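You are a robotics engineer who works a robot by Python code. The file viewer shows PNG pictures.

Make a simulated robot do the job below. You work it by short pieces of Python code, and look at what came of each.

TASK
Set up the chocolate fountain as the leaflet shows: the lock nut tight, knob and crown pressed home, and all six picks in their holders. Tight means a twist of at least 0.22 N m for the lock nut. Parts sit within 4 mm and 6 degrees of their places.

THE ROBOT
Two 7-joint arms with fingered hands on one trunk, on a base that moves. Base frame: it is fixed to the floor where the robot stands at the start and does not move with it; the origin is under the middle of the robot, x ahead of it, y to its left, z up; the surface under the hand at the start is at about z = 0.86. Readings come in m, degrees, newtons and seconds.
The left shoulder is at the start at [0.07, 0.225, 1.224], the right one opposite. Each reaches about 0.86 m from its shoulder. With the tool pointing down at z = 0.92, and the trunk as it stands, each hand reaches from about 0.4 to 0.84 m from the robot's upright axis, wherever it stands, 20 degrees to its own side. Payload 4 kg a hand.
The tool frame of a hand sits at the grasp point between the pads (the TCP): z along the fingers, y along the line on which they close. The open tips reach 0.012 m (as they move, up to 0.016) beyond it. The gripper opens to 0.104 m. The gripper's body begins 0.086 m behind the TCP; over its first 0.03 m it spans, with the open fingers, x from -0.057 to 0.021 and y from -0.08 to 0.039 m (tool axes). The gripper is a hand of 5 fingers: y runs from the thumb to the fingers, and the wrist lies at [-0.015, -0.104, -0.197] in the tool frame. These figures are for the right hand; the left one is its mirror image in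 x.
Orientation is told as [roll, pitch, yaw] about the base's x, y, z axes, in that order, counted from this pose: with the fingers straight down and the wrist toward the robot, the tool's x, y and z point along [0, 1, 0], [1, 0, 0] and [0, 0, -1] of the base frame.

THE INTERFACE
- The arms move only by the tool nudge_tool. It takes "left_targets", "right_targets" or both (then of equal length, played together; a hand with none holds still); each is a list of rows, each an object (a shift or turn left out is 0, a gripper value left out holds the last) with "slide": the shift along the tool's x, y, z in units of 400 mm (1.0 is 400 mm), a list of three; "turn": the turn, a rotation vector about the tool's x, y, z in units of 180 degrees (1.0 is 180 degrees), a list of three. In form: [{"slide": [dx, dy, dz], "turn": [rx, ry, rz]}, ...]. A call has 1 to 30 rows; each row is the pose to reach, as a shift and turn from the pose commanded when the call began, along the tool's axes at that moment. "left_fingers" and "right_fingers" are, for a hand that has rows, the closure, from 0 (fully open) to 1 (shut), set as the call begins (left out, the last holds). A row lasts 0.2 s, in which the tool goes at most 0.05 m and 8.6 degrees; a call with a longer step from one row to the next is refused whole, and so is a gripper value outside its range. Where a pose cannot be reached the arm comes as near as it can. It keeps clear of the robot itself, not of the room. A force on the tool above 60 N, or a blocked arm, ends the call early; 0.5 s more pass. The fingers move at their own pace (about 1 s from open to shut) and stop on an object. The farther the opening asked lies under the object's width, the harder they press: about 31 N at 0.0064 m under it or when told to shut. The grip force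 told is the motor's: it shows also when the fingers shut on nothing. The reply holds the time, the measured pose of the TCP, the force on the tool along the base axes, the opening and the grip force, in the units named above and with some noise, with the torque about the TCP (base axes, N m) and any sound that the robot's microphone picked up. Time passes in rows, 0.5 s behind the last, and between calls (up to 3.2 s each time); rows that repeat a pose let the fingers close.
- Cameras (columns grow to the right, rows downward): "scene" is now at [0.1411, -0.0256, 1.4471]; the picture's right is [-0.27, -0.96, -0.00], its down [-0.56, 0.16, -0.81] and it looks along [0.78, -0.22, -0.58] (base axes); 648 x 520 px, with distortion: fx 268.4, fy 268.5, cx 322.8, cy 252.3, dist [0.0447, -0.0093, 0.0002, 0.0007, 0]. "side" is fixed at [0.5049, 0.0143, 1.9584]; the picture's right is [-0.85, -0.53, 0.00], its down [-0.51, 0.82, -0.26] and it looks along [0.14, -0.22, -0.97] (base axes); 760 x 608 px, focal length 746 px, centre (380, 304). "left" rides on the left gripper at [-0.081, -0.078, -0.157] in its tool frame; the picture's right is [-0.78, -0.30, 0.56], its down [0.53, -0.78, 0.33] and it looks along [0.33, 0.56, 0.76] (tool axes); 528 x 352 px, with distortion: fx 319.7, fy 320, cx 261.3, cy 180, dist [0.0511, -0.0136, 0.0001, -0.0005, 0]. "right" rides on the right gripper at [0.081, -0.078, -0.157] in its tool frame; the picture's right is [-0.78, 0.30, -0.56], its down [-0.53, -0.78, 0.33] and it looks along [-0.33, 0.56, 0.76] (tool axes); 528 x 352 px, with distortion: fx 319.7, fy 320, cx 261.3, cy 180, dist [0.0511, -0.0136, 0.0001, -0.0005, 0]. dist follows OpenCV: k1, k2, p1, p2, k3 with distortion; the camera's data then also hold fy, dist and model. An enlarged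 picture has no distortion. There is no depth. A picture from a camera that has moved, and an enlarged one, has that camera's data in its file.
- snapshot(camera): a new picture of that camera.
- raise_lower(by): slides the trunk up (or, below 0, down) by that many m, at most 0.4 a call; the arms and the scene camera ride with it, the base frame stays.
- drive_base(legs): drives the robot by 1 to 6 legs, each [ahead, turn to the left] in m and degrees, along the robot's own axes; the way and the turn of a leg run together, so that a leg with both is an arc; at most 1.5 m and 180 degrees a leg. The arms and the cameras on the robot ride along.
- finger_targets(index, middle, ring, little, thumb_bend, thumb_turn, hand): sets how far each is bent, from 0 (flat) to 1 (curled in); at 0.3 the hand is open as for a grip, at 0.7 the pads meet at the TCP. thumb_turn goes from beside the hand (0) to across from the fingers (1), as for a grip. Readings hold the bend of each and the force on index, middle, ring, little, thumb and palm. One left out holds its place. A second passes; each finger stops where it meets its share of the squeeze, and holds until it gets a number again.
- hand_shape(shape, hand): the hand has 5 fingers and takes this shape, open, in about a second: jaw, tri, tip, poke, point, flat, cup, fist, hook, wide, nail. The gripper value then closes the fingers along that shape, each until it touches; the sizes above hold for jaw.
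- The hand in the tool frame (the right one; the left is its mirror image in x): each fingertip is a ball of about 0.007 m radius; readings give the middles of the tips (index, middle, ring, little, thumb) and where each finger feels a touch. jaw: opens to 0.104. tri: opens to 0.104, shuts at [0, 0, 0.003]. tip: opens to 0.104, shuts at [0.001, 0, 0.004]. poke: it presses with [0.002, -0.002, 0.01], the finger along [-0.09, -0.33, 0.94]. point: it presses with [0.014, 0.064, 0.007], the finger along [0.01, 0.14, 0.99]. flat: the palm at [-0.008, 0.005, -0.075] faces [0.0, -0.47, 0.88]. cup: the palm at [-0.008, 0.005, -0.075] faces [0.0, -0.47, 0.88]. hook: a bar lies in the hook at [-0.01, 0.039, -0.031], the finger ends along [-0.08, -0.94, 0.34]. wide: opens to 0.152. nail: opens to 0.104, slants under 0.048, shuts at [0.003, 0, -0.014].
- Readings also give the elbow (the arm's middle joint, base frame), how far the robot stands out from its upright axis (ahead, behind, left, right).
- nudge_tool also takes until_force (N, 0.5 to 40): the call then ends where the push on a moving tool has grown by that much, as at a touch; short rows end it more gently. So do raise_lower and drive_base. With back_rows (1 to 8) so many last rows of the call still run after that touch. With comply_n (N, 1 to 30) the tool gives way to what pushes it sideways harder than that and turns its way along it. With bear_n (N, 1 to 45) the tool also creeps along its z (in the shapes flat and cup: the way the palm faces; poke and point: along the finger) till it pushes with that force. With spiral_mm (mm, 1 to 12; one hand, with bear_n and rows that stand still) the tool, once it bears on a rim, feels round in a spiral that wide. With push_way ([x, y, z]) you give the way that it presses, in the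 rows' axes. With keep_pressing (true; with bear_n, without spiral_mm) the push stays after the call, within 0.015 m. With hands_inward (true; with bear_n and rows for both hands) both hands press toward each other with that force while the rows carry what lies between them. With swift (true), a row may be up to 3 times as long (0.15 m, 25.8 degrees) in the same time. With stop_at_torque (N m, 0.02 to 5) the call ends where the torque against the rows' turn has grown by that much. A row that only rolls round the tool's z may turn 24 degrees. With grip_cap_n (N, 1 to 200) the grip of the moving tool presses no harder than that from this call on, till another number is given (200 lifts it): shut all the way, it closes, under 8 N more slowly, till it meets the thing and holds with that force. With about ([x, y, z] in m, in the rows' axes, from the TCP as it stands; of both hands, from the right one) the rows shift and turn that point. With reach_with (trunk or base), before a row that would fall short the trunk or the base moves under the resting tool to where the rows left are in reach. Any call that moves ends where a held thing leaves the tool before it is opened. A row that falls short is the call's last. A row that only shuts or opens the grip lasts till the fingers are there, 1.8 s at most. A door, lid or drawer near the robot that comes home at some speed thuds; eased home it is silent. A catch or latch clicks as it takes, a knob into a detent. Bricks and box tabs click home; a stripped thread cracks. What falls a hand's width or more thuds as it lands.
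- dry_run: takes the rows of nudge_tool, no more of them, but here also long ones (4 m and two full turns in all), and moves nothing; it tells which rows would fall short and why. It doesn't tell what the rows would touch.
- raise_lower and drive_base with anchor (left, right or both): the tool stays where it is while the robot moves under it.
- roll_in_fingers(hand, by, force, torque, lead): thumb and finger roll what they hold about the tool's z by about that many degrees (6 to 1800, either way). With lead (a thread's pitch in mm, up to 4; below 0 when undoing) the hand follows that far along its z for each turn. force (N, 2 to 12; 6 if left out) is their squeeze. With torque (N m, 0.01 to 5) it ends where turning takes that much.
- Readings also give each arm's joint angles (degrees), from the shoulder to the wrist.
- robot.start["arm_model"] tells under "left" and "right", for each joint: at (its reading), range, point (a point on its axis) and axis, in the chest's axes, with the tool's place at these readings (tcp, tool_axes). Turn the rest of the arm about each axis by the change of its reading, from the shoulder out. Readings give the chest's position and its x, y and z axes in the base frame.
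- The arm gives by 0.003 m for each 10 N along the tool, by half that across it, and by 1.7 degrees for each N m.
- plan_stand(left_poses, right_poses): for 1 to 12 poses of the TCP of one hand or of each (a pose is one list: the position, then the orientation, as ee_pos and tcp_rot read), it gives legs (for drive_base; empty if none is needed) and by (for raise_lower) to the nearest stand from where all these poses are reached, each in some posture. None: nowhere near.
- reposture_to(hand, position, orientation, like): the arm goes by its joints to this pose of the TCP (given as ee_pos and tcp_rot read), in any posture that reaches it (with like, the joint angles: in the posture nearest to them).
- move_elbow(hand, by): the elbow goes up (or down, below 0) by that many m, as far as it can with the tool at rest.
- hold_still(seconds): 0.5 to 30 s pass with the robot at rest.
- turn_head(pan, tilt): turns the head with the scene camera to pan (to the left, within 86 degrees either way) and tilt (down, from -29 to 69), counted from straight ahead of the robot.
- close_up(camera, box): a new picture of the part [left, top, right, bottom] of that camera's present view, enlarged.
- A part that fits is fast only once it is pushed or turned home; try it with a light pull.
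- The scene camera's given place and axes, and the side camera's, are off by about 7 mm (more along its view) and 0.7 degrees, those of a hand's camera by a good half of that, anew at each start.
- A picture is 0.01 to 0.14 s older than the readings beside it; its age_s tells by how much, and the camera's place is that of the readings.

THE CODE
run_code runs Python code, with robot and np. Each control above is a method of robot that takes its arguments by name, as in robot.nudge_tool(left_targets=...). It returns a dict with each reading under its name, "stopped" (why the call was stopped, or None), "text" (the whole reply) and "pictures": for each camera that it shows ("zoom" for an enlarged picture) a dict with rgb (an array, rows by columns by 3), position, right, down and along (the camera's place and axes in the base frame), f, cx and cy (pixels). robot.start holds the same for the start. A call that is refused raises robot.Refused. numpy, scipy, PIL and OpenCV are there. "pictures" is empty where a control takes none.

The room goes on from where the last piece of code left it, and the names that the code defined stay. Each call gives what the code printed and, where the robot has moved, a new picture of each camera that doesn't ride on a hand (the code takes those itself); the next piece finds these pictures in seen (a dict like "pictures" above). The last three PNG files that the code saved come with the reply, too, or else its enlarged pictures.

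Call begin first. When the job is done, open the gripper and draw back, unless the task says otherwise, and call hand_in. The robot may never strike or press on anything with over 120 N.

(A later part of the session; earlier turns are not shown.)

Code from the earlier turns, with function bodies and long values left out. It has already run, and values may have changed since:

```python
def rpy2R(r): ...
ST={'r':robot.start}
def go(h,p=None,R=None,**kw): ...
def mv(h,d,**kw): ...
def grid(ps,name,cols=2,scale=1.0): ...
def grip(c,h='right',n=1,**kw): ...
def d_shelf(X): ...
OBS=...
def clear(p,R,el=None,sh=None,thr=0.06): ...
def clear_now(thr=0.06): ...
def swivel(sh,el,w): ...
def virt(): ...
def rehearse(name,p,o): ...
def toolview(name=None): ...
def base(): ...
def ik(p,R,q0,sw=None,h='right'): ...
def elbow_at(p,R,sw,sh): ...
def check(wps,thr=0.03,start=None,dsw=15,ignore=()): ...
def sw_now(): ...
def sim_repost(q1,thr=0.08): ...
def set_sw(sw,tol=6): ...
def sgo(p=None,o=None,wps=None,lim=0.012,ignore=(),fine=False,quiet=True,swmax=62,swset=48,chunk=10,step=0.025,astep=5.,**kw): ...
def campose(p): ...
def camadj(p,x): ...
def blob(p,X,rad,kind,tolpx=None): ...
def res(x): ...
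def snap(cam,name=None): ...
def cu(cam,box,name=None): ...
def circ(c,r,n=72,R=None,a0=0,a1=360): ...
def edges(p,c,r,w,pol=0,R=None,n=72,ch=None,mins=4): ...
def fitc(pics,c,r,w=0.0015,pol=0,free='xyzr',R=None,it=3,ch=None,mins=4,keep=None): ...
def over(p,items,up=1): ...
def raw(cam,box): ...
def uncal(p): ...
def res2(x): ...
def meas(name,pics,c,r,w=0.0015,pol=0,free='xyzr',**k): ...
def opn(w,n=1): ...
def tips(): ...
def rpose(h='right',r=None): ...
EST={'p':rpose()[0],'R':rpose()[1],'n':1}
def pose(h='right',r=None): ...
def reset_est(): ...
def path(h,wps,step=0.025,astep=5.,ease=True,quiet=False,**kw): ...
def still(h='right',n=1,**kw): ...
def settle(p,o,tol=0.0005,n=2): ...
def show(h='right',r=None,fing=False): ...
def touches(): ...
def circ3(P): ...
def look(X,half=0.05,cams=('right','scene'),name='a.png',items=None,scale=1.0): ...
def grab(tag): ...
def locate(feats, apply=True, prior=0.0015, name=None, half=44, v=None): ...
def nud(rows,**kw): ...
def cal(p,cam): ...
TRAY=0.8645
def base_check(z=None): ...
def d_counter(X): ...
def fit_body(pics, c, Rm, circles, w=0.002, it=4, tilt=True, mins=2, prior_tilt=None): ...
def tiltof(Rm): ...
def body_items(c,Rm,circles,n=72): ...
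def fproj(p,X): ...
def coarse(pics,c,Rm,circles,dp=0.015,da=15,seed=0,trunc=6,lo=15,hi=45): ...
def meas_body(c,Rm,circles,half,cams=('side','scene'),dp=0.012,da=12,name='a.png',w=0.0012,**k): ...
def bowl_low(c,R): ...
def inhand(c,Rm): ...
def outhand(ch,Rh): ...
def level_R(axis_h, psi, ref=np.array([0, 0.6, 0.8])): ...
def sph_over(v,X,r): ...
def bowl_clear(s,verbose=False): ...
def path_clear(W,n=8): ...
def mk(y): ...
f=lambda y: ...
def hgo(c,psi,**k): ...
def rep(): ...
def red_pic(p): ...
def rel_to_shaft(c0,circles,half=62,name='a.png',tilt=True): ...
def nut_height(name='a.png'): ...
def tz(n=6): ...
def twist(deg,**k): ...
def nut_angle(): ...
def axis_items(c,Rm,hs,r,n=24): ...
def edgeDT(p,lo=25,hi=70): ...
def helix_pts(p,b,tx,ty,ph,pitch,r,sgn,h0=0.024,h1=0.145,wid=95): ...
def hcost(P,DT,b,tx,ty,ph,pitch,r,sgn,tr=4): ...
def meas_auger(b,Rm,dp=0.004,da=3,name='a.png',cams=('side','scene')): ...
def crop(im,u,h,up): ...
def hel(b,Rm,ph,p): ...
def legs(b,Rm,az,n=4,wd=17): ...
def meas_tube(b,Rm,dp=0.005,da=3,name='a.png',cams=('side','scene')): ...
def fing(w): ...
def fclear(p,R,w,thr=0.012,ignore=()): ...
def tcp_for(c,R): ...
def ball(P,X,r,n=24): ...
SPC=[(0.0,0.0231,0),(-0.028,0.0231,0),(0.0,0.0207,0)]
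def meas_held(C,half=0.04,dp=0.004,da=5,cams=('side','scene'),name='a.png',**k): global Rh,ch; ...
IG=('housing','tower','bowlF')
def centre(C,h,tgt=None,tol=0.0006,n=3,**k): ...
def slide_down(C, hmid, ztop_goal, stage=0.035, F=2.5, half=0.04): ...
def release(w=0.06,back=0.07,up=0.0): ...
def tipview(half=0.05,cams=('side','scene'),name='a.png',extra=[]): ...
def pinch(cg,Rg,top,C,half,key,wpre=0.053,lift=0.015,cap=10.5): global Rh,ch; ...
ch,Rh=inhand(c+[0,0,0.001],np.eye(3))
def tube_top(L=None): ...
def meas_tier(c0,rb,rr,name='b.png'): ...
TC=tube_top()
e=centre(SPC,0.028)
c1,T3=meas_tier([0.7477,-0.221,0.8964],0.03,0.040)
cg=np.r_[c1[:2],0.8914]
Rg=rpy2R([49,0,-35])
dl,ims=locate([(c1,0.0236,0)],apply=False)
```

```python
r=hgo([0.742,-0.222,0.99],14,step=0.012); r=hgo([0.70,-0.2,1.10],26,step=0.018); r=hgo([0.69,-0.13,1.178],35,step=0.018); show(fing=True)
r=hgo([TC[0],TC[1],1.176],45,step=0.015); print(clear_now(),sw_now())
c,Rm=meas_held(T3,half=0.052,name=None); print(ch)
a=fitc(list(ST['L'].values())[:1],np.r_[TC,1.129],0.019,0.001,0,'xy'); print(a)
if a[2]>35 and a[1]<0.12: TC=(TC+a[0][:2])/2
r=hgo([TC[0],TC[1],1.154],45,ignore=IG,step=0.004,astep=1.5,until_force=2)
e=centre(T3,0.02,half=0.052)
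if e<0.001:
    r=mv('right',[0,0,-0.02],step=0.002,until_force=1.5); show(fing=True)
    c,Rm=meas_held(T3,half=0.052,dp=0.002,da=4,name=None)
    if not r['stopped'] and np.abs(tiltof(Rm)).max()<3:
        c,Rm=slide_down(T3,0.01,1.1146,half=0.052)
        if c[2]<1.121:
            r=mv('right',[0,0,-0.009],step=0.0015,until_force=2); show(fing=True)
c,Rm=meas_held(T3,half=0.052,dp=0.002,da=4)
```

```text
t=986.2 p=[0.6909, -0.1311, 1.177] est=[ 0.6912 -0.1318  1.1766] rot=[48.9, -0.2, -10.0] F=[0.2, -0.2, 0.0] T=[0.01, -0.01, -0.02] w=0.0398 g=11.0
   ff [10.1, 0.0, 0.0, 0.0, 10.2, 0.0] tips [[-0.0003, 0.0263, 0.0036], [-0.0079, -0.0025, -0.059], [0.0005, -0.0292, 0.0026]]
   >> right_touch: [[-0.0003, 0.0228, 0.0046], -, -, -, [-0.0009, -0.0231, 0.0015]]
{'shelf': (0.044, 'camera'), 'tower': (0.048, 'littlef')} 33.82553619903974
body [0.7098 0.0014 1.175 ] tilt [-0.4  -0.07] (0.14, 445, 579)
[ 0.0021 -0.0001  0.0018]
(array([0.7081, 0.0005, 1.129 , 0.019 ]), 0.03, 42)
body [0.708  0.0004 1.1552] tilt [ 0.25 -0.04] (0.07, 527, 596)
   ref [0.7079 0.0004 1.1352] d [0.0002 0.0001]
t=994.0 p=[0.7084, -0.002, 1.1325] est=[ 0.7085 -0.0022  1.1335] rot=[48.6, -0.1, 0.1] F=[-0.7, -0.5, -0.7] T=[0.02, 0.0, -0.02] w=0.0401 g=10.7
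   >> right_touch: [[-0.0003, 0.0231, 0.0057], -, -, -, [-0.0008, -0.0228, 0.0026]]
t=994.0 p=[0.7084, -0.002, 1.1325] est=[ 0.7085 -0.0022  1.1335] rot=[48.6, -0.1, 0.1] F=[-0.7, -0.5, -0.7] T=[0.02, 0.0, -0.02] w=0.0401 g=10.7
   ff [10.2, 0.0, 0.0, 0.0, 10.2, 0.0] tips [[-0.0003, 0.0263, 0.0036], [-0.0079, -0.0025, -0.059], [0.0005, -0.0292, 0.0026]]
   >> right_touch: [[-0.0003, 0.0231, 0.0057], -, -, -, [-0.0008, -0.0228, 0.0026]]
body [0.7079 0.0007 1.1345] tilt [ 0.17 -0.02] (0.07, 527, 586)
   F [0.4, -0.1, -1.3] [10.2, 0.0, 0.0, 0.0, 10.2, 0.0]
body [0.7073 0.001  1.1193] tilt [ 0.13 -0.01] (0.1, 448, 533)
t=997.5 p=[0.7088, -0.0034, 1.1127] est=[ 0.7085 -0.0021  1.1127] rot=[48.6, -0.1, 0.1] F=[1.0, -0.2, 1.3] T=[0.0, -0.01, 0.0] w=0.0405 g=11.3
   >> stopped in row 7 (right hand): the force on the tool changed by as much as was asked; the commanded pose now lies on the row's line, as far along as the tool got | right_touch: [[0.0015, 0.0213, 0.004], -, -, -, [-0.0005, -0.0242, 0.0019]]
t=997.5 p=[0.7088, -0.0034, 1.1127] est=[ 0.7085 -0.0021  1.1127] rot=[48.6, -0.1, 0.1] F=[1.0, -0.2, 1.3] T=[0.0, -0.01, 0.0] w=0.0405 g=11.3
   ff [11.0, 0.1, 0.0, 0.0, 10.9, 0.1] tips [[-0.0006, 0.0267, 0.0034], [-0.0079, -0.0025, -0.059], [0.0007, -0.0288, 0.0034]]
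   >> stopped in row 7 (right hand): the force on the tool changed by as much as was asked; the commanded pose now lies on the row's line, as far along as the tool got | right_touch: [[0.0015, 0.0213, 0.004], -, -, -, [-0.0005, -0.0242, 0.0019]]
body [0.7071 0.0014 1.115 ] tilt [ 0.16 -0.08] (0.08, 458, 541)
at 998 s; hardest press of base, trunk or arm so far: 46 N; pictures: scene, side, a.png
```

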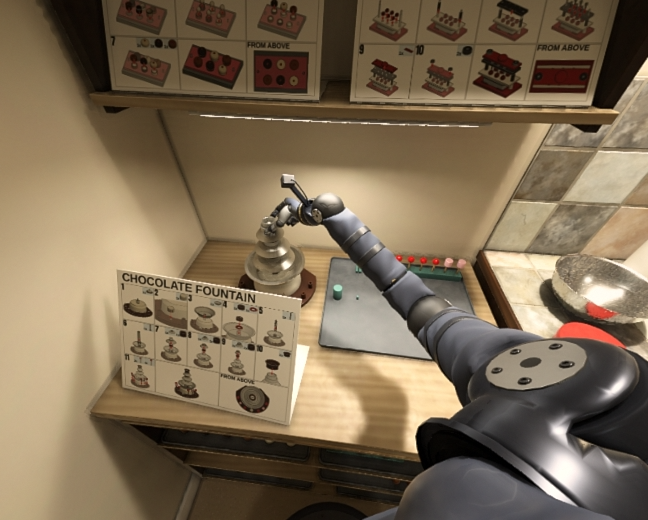

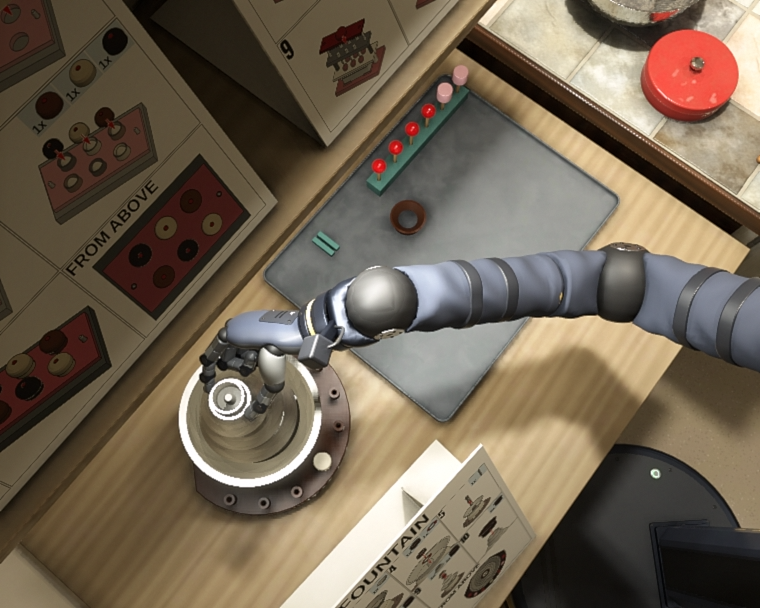

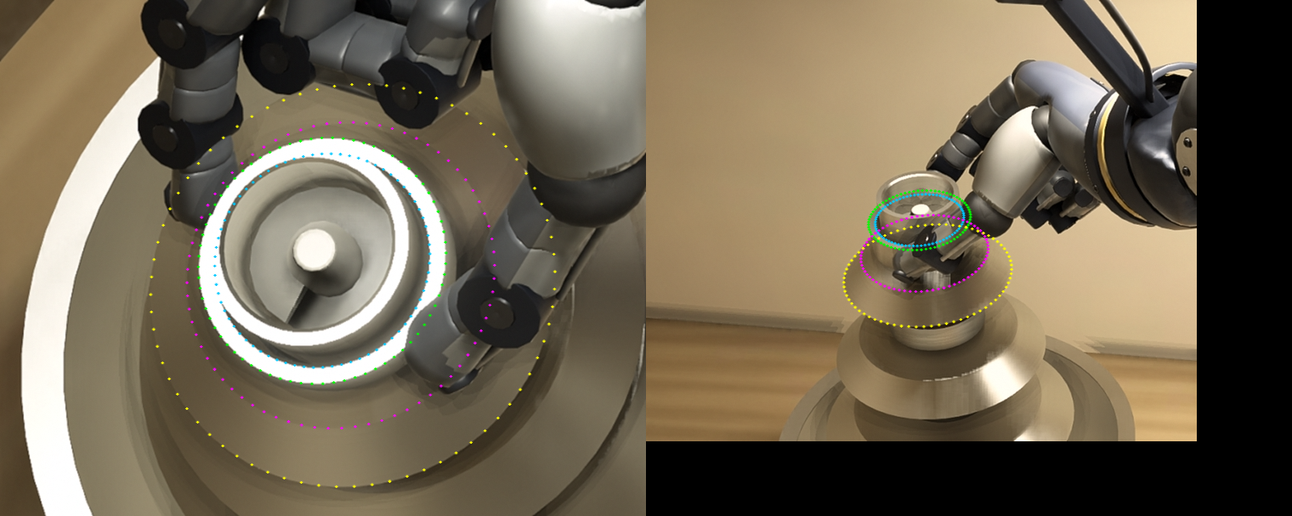

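```python
release()
OBS['tier3']=(TC,0.04,1.10)
r=sgo([0.60,-0.27,1.08],[45,0,-25])
cc=np.array([0.689,-0.3798,0.8863])
L=look(cc-[0,0,0.008],half=0.035,cams=('side','scene'),name=None); Ps=list(L.values())
a=fitc(Ps,cc,0.028,0.0012,0,'xyzr'); print(a); cc=a[0][:3]
v=snap('scene'); z=cu('scene',[225,340,305,420]) if 'cu' in globals() else None
grid([Ps[0]['rgb'],Ps[1]['rgb']],'a.png'); grid([z['rgb']],'b.png',cols=1,scale=1.3)
```

```text
t=999.0 p=[0.709, -0.0032, 1.1123] est=[ 0.7085 -0.0021  1.1127] rot=[48.6, -0.1, 0.1] F=[0.2, 0.6, -0.3] T=[-0.03, 0.02, -0.01] w=0.0594 g=0.0
   ff [0.1, 0.0, 0.1, 0.0, 0.0, 0.0] tips [[-0.0001, 0.0374, 0.0045], [-0.0071, -0.0032, -0.0475], [0.0004, -0.0379, 0.003]]
   >> right_mean force: [0.03, 0.1, 0.4]
t=1002.4 p=[0.7086, -0.0542, 1.1572] est=[ 0.7085 -0.0544  1.1588] rot=[48.6, -0.1, 0.1] F=[-0.6, 0.5, -1.2] T=[0.03, 0.03, 0.03] w=0.0594 g=0.1
(array([ 0.6888, -0.3799,  0.8864,  0.0279]), 0.07, 124)
at 1006 s; hardest press of base, trunk or arm so far: 46 N; pictures: scene, side, a.png, b.png
```

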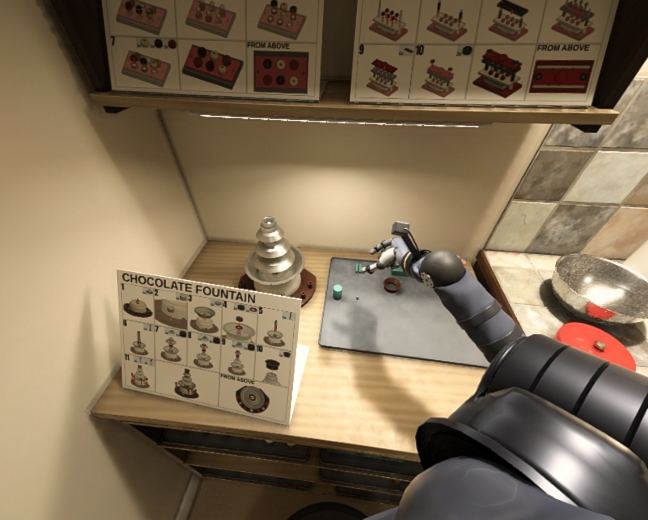

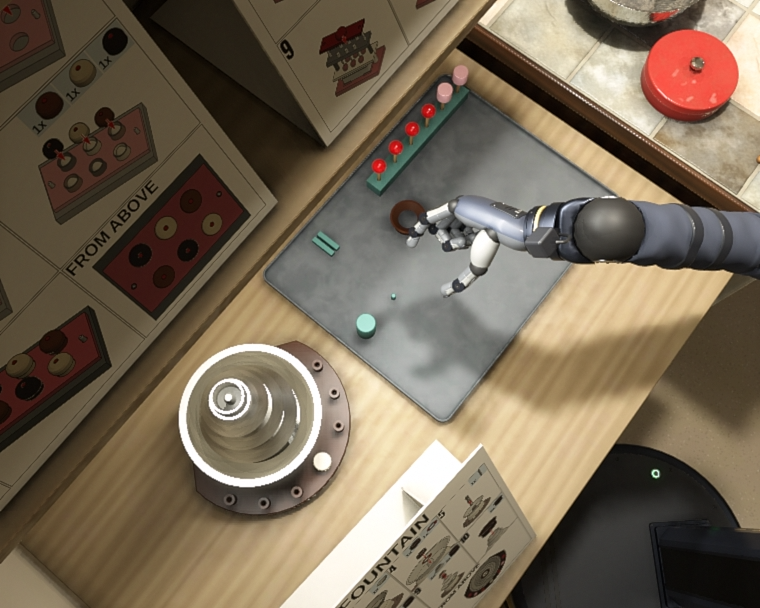

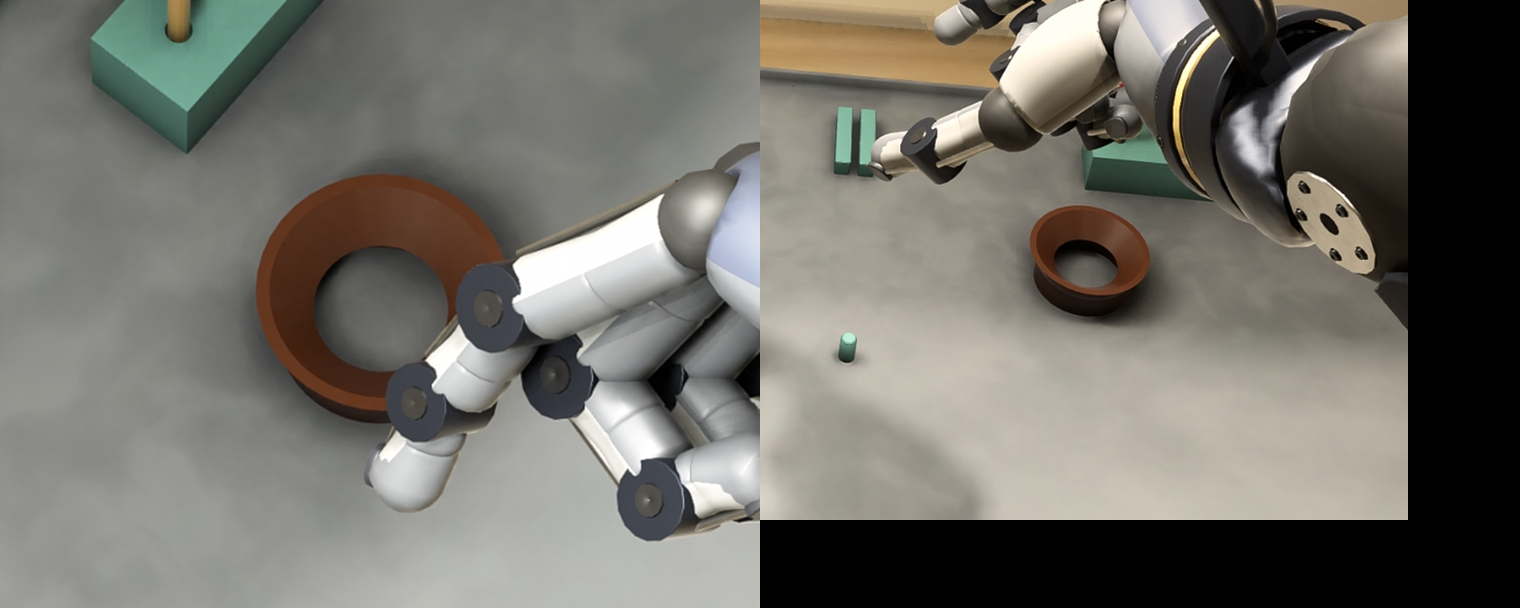

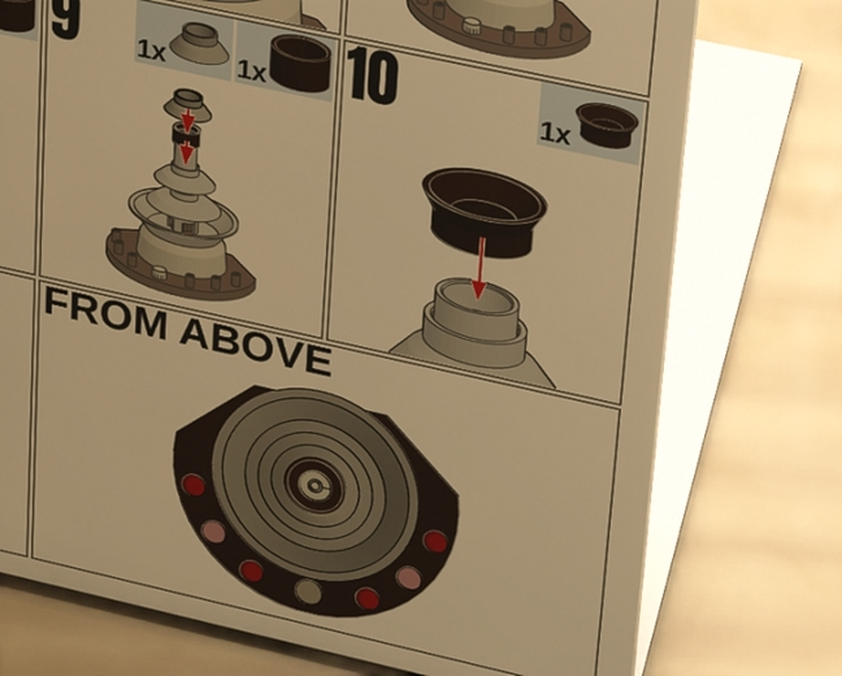

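```python
cg=np.r_[cc[:2],0.8745]; Rg=rpy2R([30,0,-40]); opn(0.074)
print(fclear(tcp_for(cg,Rg),Rg,0.07,thr=0.02,ignore=('crown',)),check([(tcp_for(cg,Rg),Rg)],0.025,start=(tcp_for(cg,Rg)+[0,0,0.05],Rg),ignore=('crown',)))
r=sgo(wps=[(tcp_for(cg,Rg)+[-0.03,0,0.12],Rg),(tcp_for(cg,Rg)+[0,0,0.04],Rg)],quiet=False); print(sw_now(),clear_now())
dl,ims=locate([(cc,0.0279,0)],apply=False)
L=look(cc-[0,0,0.008],half=0.033,cams=('side','scene','right'),name=None); Ps=list(L.values())
rows=[np.r_[cc,0.0279]]
for z,r0 in [(TRAY,0.0233),(0.877,0.0233),(0.877,0.015)]:
    best=None
    for dz in (-0.002,0,0.002):
        for dr in (-0.001,0,0.001):
            a=fitc(Ps[:2],np.r_[cc[:2],z+dz],r0+dr,0.001,0,'zr' if z>0.87 else 'r')
            if best is None or a[2]>best[2]: best=a
    print(best); rows.append(best[0])
def bright(P,g=0.55):
    Q=dict(P); Q['rgb']=(255*(P['rgb']/255.)**g).astype(np.uint8); return Q
grid([bright(P)['rgb'] for P in Ps],'a.png',cols=3,scale=0.75)
grid([over(bright(P),[circ(v[:3],v[3],n=40) for v in rows]) for P in Ps],'b.png',cols=3,scale=0.75)
```

```text
{'tray': (0.0018, 'itip')} {'counter': (0.021, 'littlef')}
t=1010.7 p=[0.6875, -0.3801, 0.9171] est=[ 0.6876 -0.381   0.9174] rot=[30.0, 0.2, -40.1] F=[-0.2, 0.2, 0.9] T=[0.03, -0.03, -0.01] w=0.0723 g=0.0
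47.434807158468864 {'p2': (0.059, 'ringf'), 'crown': (0.044, 'ringf')}
  feat [ 0.002  -0.0016  0.    ] (0.12, 58)
  shift [-0.0017  0.0014 -0.0009]
(array([ 0.6888, -0.3799,  0.8645,  0.0229]), 0.14, 56)
(array([ 0.6888, -0.3799,  0.8807,  0.023 ]), 0.19, 35)
(array([ 0.6888, -0.3799,  0.876 ,  0.015 ]), 0.09, 104)
at 1011 s; hardest press of base, trunk or arm so far: 46 N; pictures: scene, side, a.png, b.png
```

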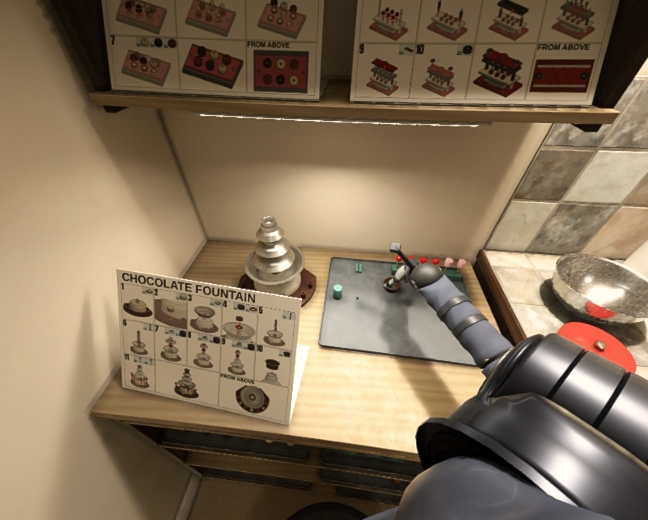

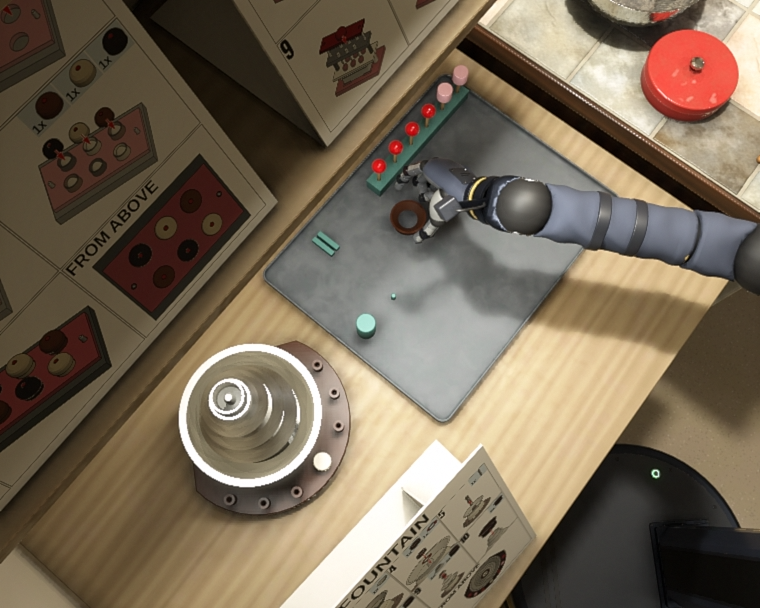

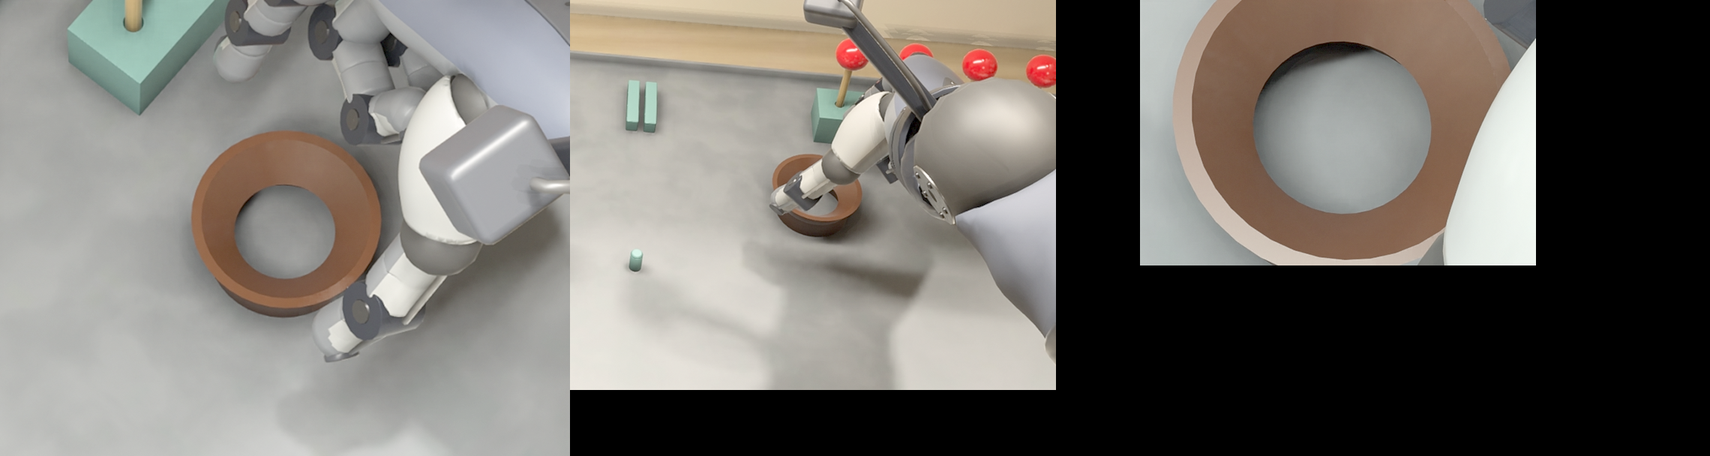

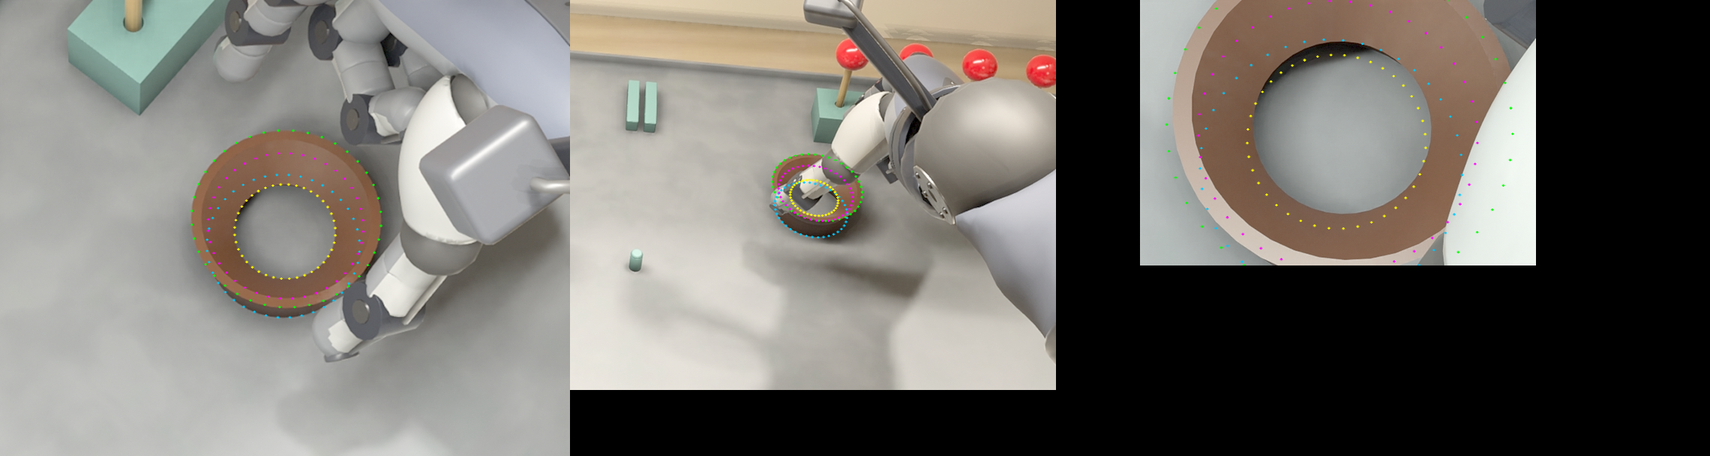

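```python
EST['p']=EST['p']+dl*0.6; EST['n']=30
CR=[(0.0,0.0279,0),(0.0,0.025,0),(-0.0104,0.015,0),(-0.0219,0.023,0)]
go('right',tcp_for(cg,Rg)+[0,0,0.022],Rg,quiet=True)
r=go('right',tcp_for(cg,Rg)+[0,0,0.0003],Rg,step=0.002,until_force=1.5); show(fing=True)
opn(0.062); show(fing=True)
L=tipview(0.045,cams=('side','scene'),name='b.png')
```

```text
t=1014.5 p=[0.6891, -0.3817, 0.8788] est=[ 0.6877 -0.3812  0.8779] rot=[30.0, 0.3, -40.1] F=[0.4, -0.1, 0.0] T=[0.0, 0.0, 0.02] w=0.0723 g=0.0
t=1014.5 p=[0.6891, -0.3817, 0.8788] est=[ 0.6877 -0.3812  0.8779] rot=[30.0, 0.3, -40.1] F=[0.4, -0.1, 0.0] T=[0.0, 0.0, 0.02] w=0.0723 g=0.0
   ff [0.0, 0.1, 0.0, 0.1, 0.1, 0.0] tips [[-0.0003, 0.0438, 0.0044], [-0.0071, -0.0032, -0.0475], [0.0011, -0.0444, 0.0028]]
t=1015.6 p=[0.6887, -0.3803, 0.8795] est=[ 0.6877 -0.3812  0.8779] rot=[30.0, 0.3, -40.1] F=[-0.5, -0.5, -0.2] T=[0.04, -0.01, 0.01] w=0.0611 g=0.1
   ff [0.1, 0.0, 0.1, 0.0, 0.1, 0.1] tips [[0.0004, 0.0369, 0.0039], [-0.0071, -0.0032, -0.0475], [0.0002, -0.0387, 0.0028]]
   >> right_mean force: [0.08, 0.25, 0.27]
at 1016 s; hardest press of base, trunk or arm so far: 46 N; pictures: scene, side, b.png
```

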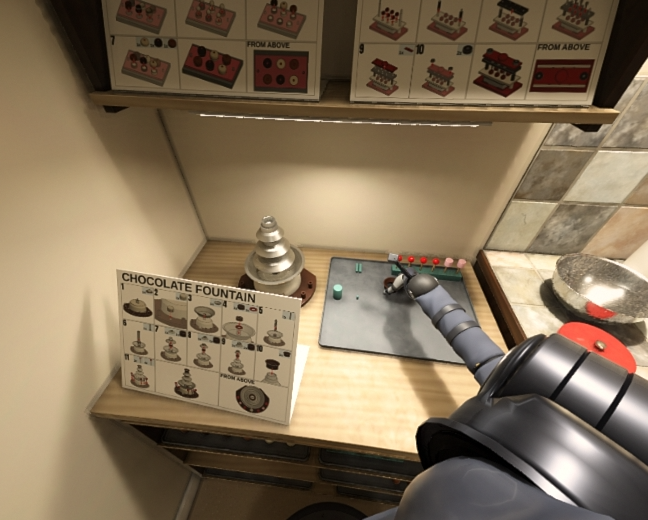

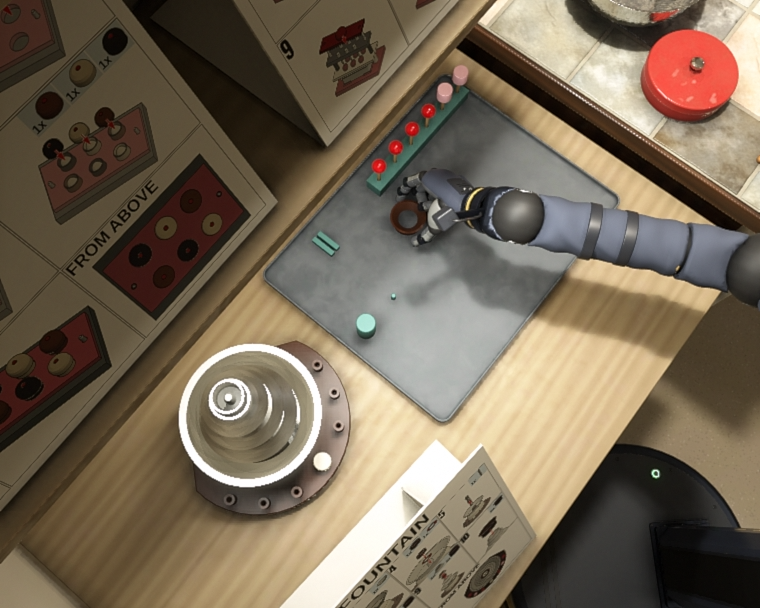

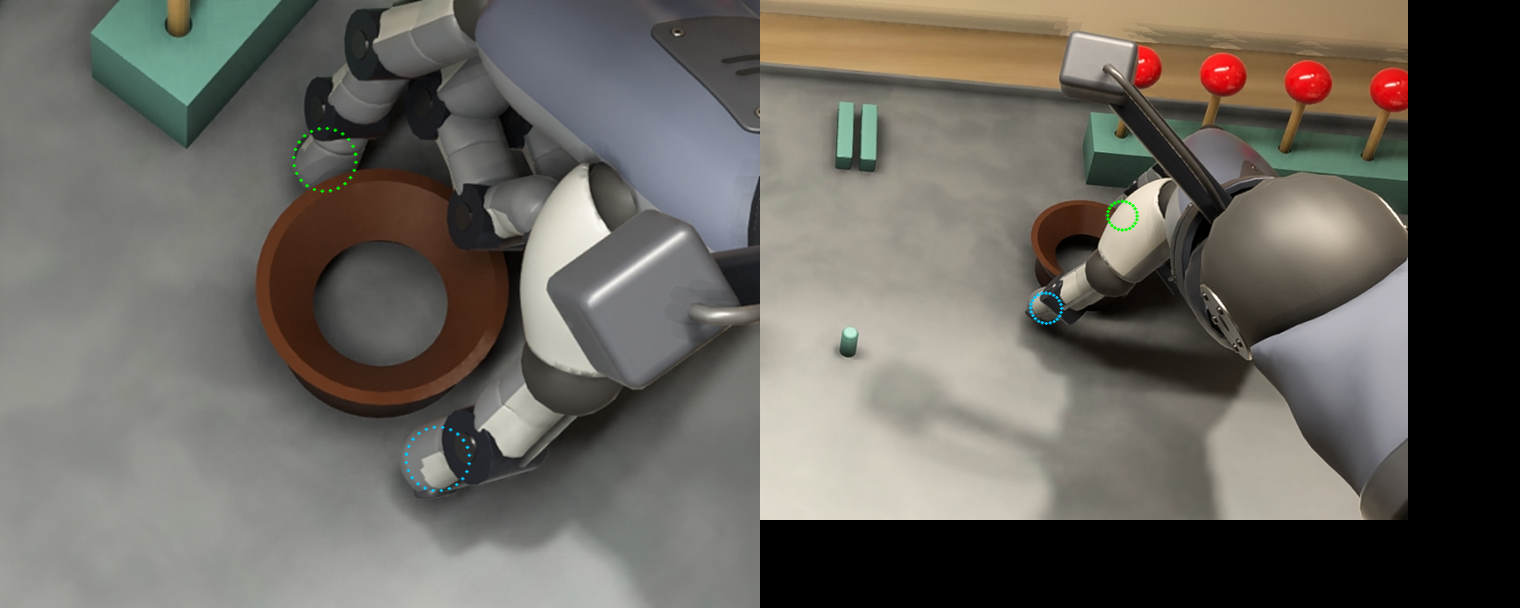

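```python
grip(1.0,n=3,grip_cap_n=5); show(fing=True)
grip(1.0,n=2,grip_cap_n=11); show(fing=True)
OBS.pop('crown')
mv('right',[0,0,0.015],step=0.004,quiet=True); show(fing=True)
c,Rm=meas_body(cc+[0,0,0.015],np.eye(3),CR,0.04,dp=0.004,da=8); ch,Rh=inhand(c,Rm); print(ch)
```

```text
t=1017.5 p=[0.6887, -0.3804, 0.879] est=[ 0.6877 -0.3812  0.8779] rot=[30.0, 0.3, -40.1] F=[-0.8, 0.3, -0.1] T=[-0.01, 0.01, 0.03] w=0.0409 g=5.3
   ff [3.8, 0.1, 0.1, 0.1, 3.8, 0.1] tips [[0.0003, 0.0254, 0.0039], [-0.0082, -0.004, -0.0548], [0.0005, -0.03, 0.0033]]
   >> right_mean force: [-0.07, 0.11, 0.05] | right_touch: [[0.0024, 0.0205, 0.0029], -, -, -, [0.0002, -0.0258, -0.0006]]
t=1018.4 p=[0.6887, -0.3804, 0.8792] est=[ 0.6877 -0.3812  0.8779] rot=[30.0, 0.3, -40.1] F=[-0.8, -0.9, -0.7] T=[-0.06, 0.01, 0.02] w=0.0378 g=4.5
   ff [4.5, 0.0, 0.0, 0.1, 4.6, 0.0] tips [[0.0003, 0.0254, 0.0039], [-0.0079, -0.0029, -0.0582], [-0.0004, -0.028, 0.0029]]
   >> right_mean force: [-0.09, 0.0, -0.41] | right_touch: [[0.0008, 0.0209, 0.0031], -, -, -, [-0.0002, -0.0245, 0.001]]
t=1019.7 p=[0.6887, -0.3821, 0.8931] est=[ 0.6877 -0.3812  0.8929] rot=[30.0, 0.3, -40.1] F=[0.1, -0.2, -0.4] T=[-0.04, 0.01, 0.01] w=0.0372 g=5.1
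   ff [4.2, 0.1, 0.0, 0.0, 4.3, 0.0] tips [[0.0003, 0.0245, 0.0037], [-0.0083, -0.0034, -0.0567], [-0.0004, -0.0297, 0.0034]]
   >> right_touch: [[0.001, 0.0202, 0.0026], -, -, -, [-0.0007, -0.026, 0.0009]]
body [ 0.6859 -0.3783  0.9027] tilt [3.55 0.37] (0.14, 379, 495)
[ 0.0059 -0.0033 -0.0079]
at 1020 s; hardest press of base, trunk or arm so far: 46 N; pictures: scene, side, a.png
```

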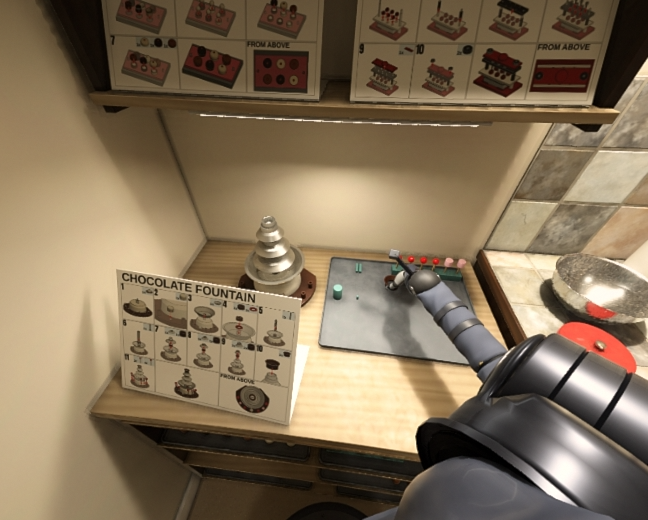

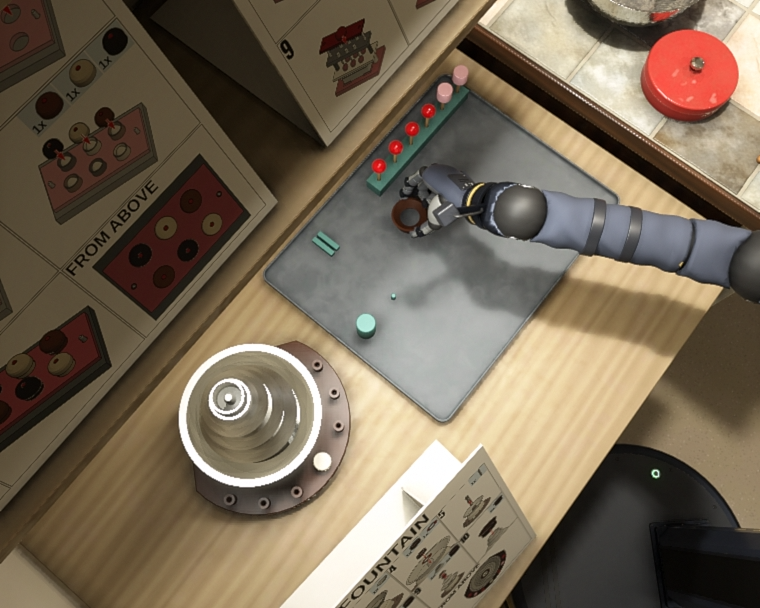

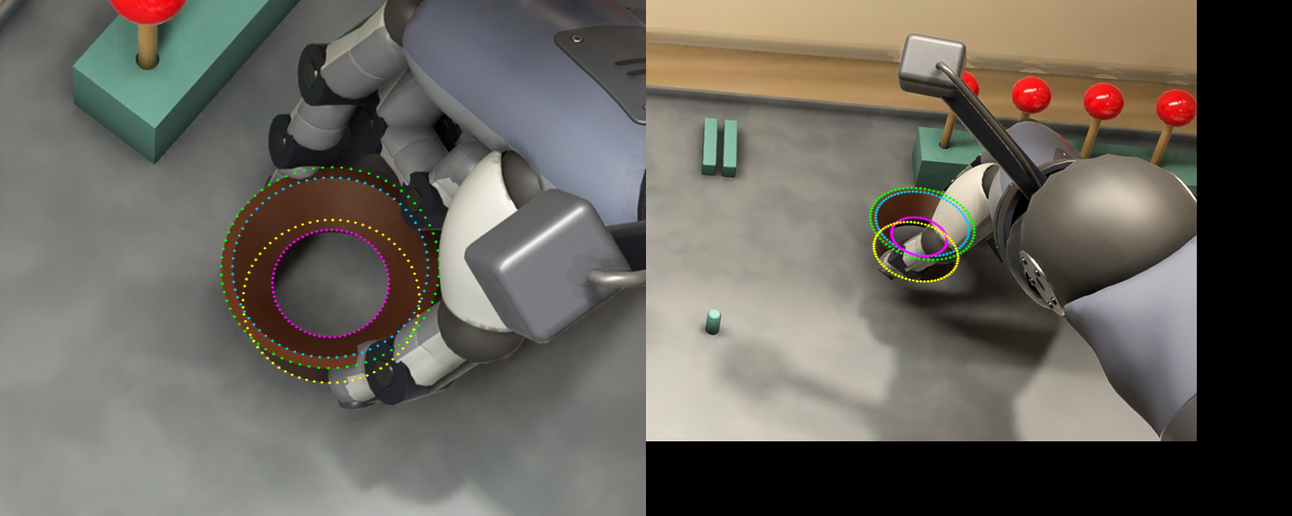

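```python
still(n=10); show(fing=True)
c,Rm=meas_held(CR,dp=0.002,da=4,name=None); print(ch)
r=hgo(c+[-0.03,0,0],0,step=0.012); still(n=5); show(fing=True)
c,Rm=meas_held(CR,dp=0.003,da=5); print(ch)
```

```text
t=1021.8 p=[0.6887, -0.3819, 0.8929] est=[ 0.6877 -0.3812  0.8929] rot=[30.0, 0.3, -40.1] F=[0.0, 0.0, -0.2] T=[-0.03, -0.03, 0.06] w=0.0371 g=5.1
   ff [4.2, 0.0, 0.0, 0.0, 4.2, 0.0] tips [[0.0003, 0.0245, 0.0037], [-0.0083, -0.0034, -0.0567], [-0.0004, -0.0297, 0.0034]]
   >> right_mean force: [0.0, 0.09, -0.26] | right_touch: [[0.001, 0.0196, 0.0032], -, -, -, [-0.0001, -0.0261, 0.0015]]
body [ 0.6856 -0.3781  0.9031] tilt [3.73 0.21] (0.14, 401, 491)
[ 0.006  -0.0037 -0.0084]
t=1024.1 p=[0.6598, -0.3826, 0.895] est=[ 0.6587 -0.381   0.8931] rot=[32.7, -2.7, -34.4] F=[-0.1, -0.6, 0.1] T=[-0.03, 0.01, 0.01] w=0.0371 g=5.2
   ff [4.1, 0.0, 0.0, 0.1, 4.1, 0.0] tips [[0.0003, 0.0245, 0.0037], [-0.0083, -0.0034, -0.0567], [-0.0004, -0.0297, 0.0034]]
   >> right_mean force: [-0.05, -0.06, 0.0] | right_touch: [[0.0007, 0.0197, 0.0027], -, -, -, [0.0, -0.0264, 0.002]]
body [ 0.6563 -0.3787  0.9039] tilt [-0.33  0.13] (0.12, 433, 506)
[ 0.0063 -0.0027 -0.0089]
at 1024 s; hardest press of base, trunk or arm so far: 46 N; pictures: scene, side, a.png
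```

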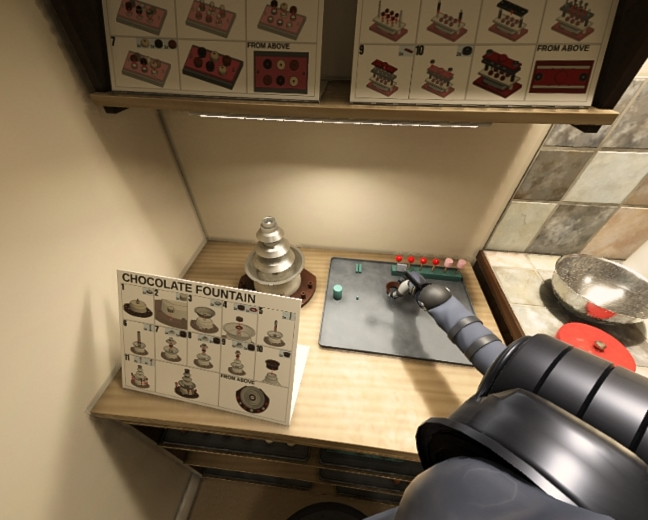

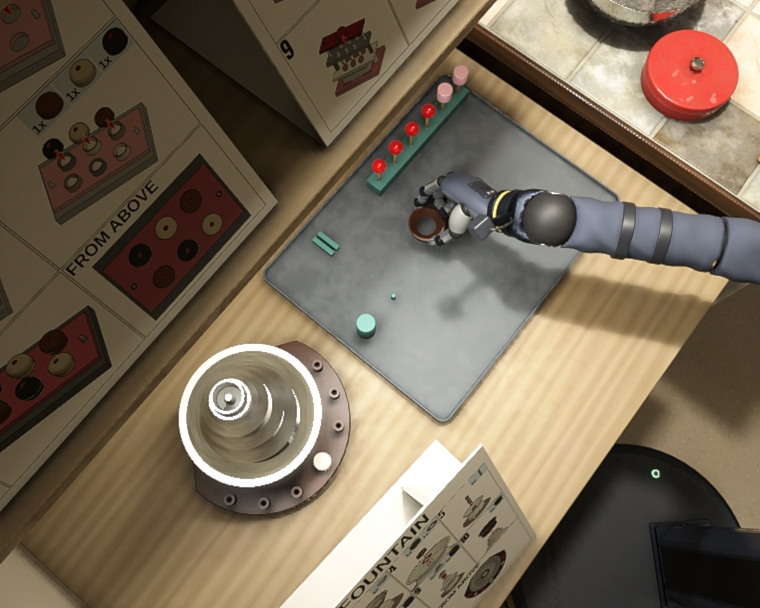

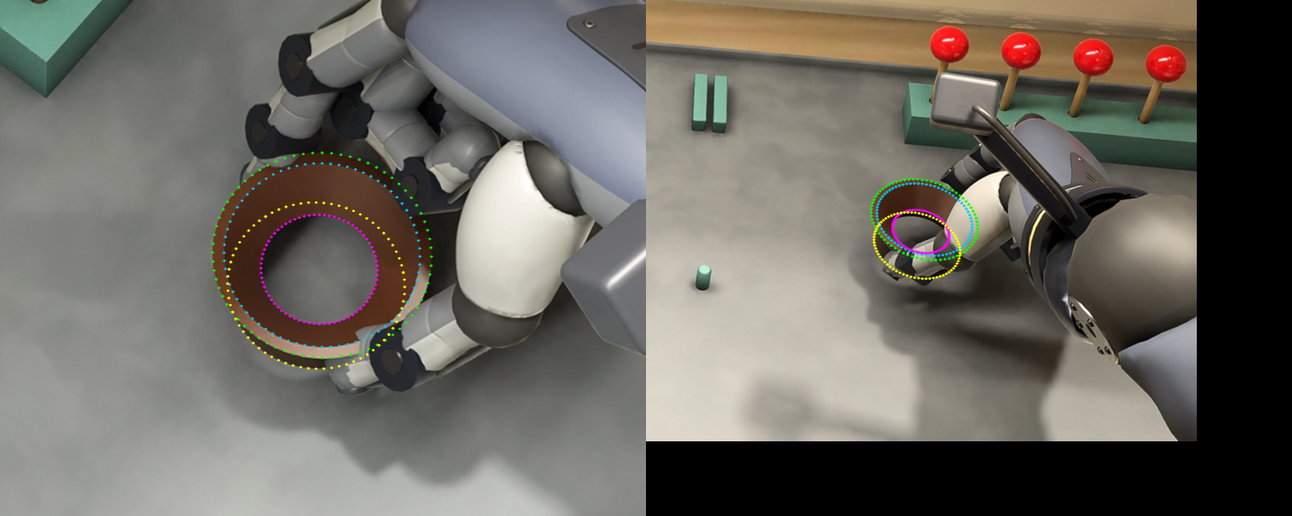

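```python
for i in range(3):
    still(n=15); show(fing=True)
    c,Rm=meas_held(CR,dp=0.002,da=4,name=None if i<2 else 'a.png'); print(ch)
```

```text
t=1027.2 p=[0.6598, -0.3826, 0.895] est=[ 0.6587 -0.381   0.8931] rot=[32.7, -2.7, -34.4] F=[0.3, -0.3, -0.5] T=[0.02, -0.02, 0.0] w=0.0369 g=5.2
   ff [4.0, 0.0, 0.0, 0.1, 4.0, 0.1] tips [[0.0003, 0.0245, 0.0037], [-0.0083, -0.0034, -0.0567], [0.0001, -0.0275, 0.0033]]
   >> right_mean force: [-0.02, -0.16, -0.23] | right_touch: [[0.0014, 0.0186, 0.0028], -, -, -, [-0.0007, -0.0261, -0.0005]]
body [ 0.6562 -0.3787  0.9038] tilt [-0.09  0.45] (0.13, 435, 513)
[ 0.0062 -0.0029 -0.0089]
t=1030.3 p=[0.6598, -0.3826, 0.895] est=[ 0.6587 -0.381   0.8931] rot=[32.7, -2.7, -34.4] F=[0.5, 0.9, -0.2] T=[-0.04, 0.0, 0.0] w=0.0369 g=5.0
   ff [4.0, 0.0, 0.0, 0.1, 4.0, 0.1] tips [[0.0003, 0.0245, 0.0037], [-0.0083, -0.0034, -0.0567], [0.0001, -0.0275, 0.0033]]
   >> right_mean force: [0.01, -0.04, -0.14] | right_touch: [[0.0011, 0.0188, 0.0022], -, -, -, [-0.0005, -0.0262, -0.0002]]
body [ 0.6561 -0.3786  0.9039] tilt [-0.09  0.49] (0.13, 432, 508)
[ 0.0063 -0.0029 -0.009 ]
t=1033.4 p=[0.6598, -0.3826, 0.895] est=[ 0.6587 -0.381   0.8931] rot=[32.7, -2.7, -34.4] F=[-0.1, 1.6, -0.4] T=[0.01, -0.01, 0.02] w=0.0369 g=5.2
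   ff [4.0, 0.1, 0.1, 0.0, 4.0, 0.1] tips [[0.0003, 0.0245, 0.0037], [-0.0083, -0.0034, -0.0567], [0.0001, -0.0275, 0.0033]]
   >> right_mean force: [0.03, 0.01, -0.18] | right_touch: [[0.0024, 0.0194, 0.003], -, -, -, [-0.0003, -0.0264, -0.0002]]
body [ 0.6562 -0.3787  0.9039] tilt [-0.08  0.4 ] (0.13, 427, 505)
[ 0.0062 -0.0029 -0.009 ]
at 1033 s; hardest press of base, trunk or arm so far: 46 N; pictures: scene, side, a.png
```

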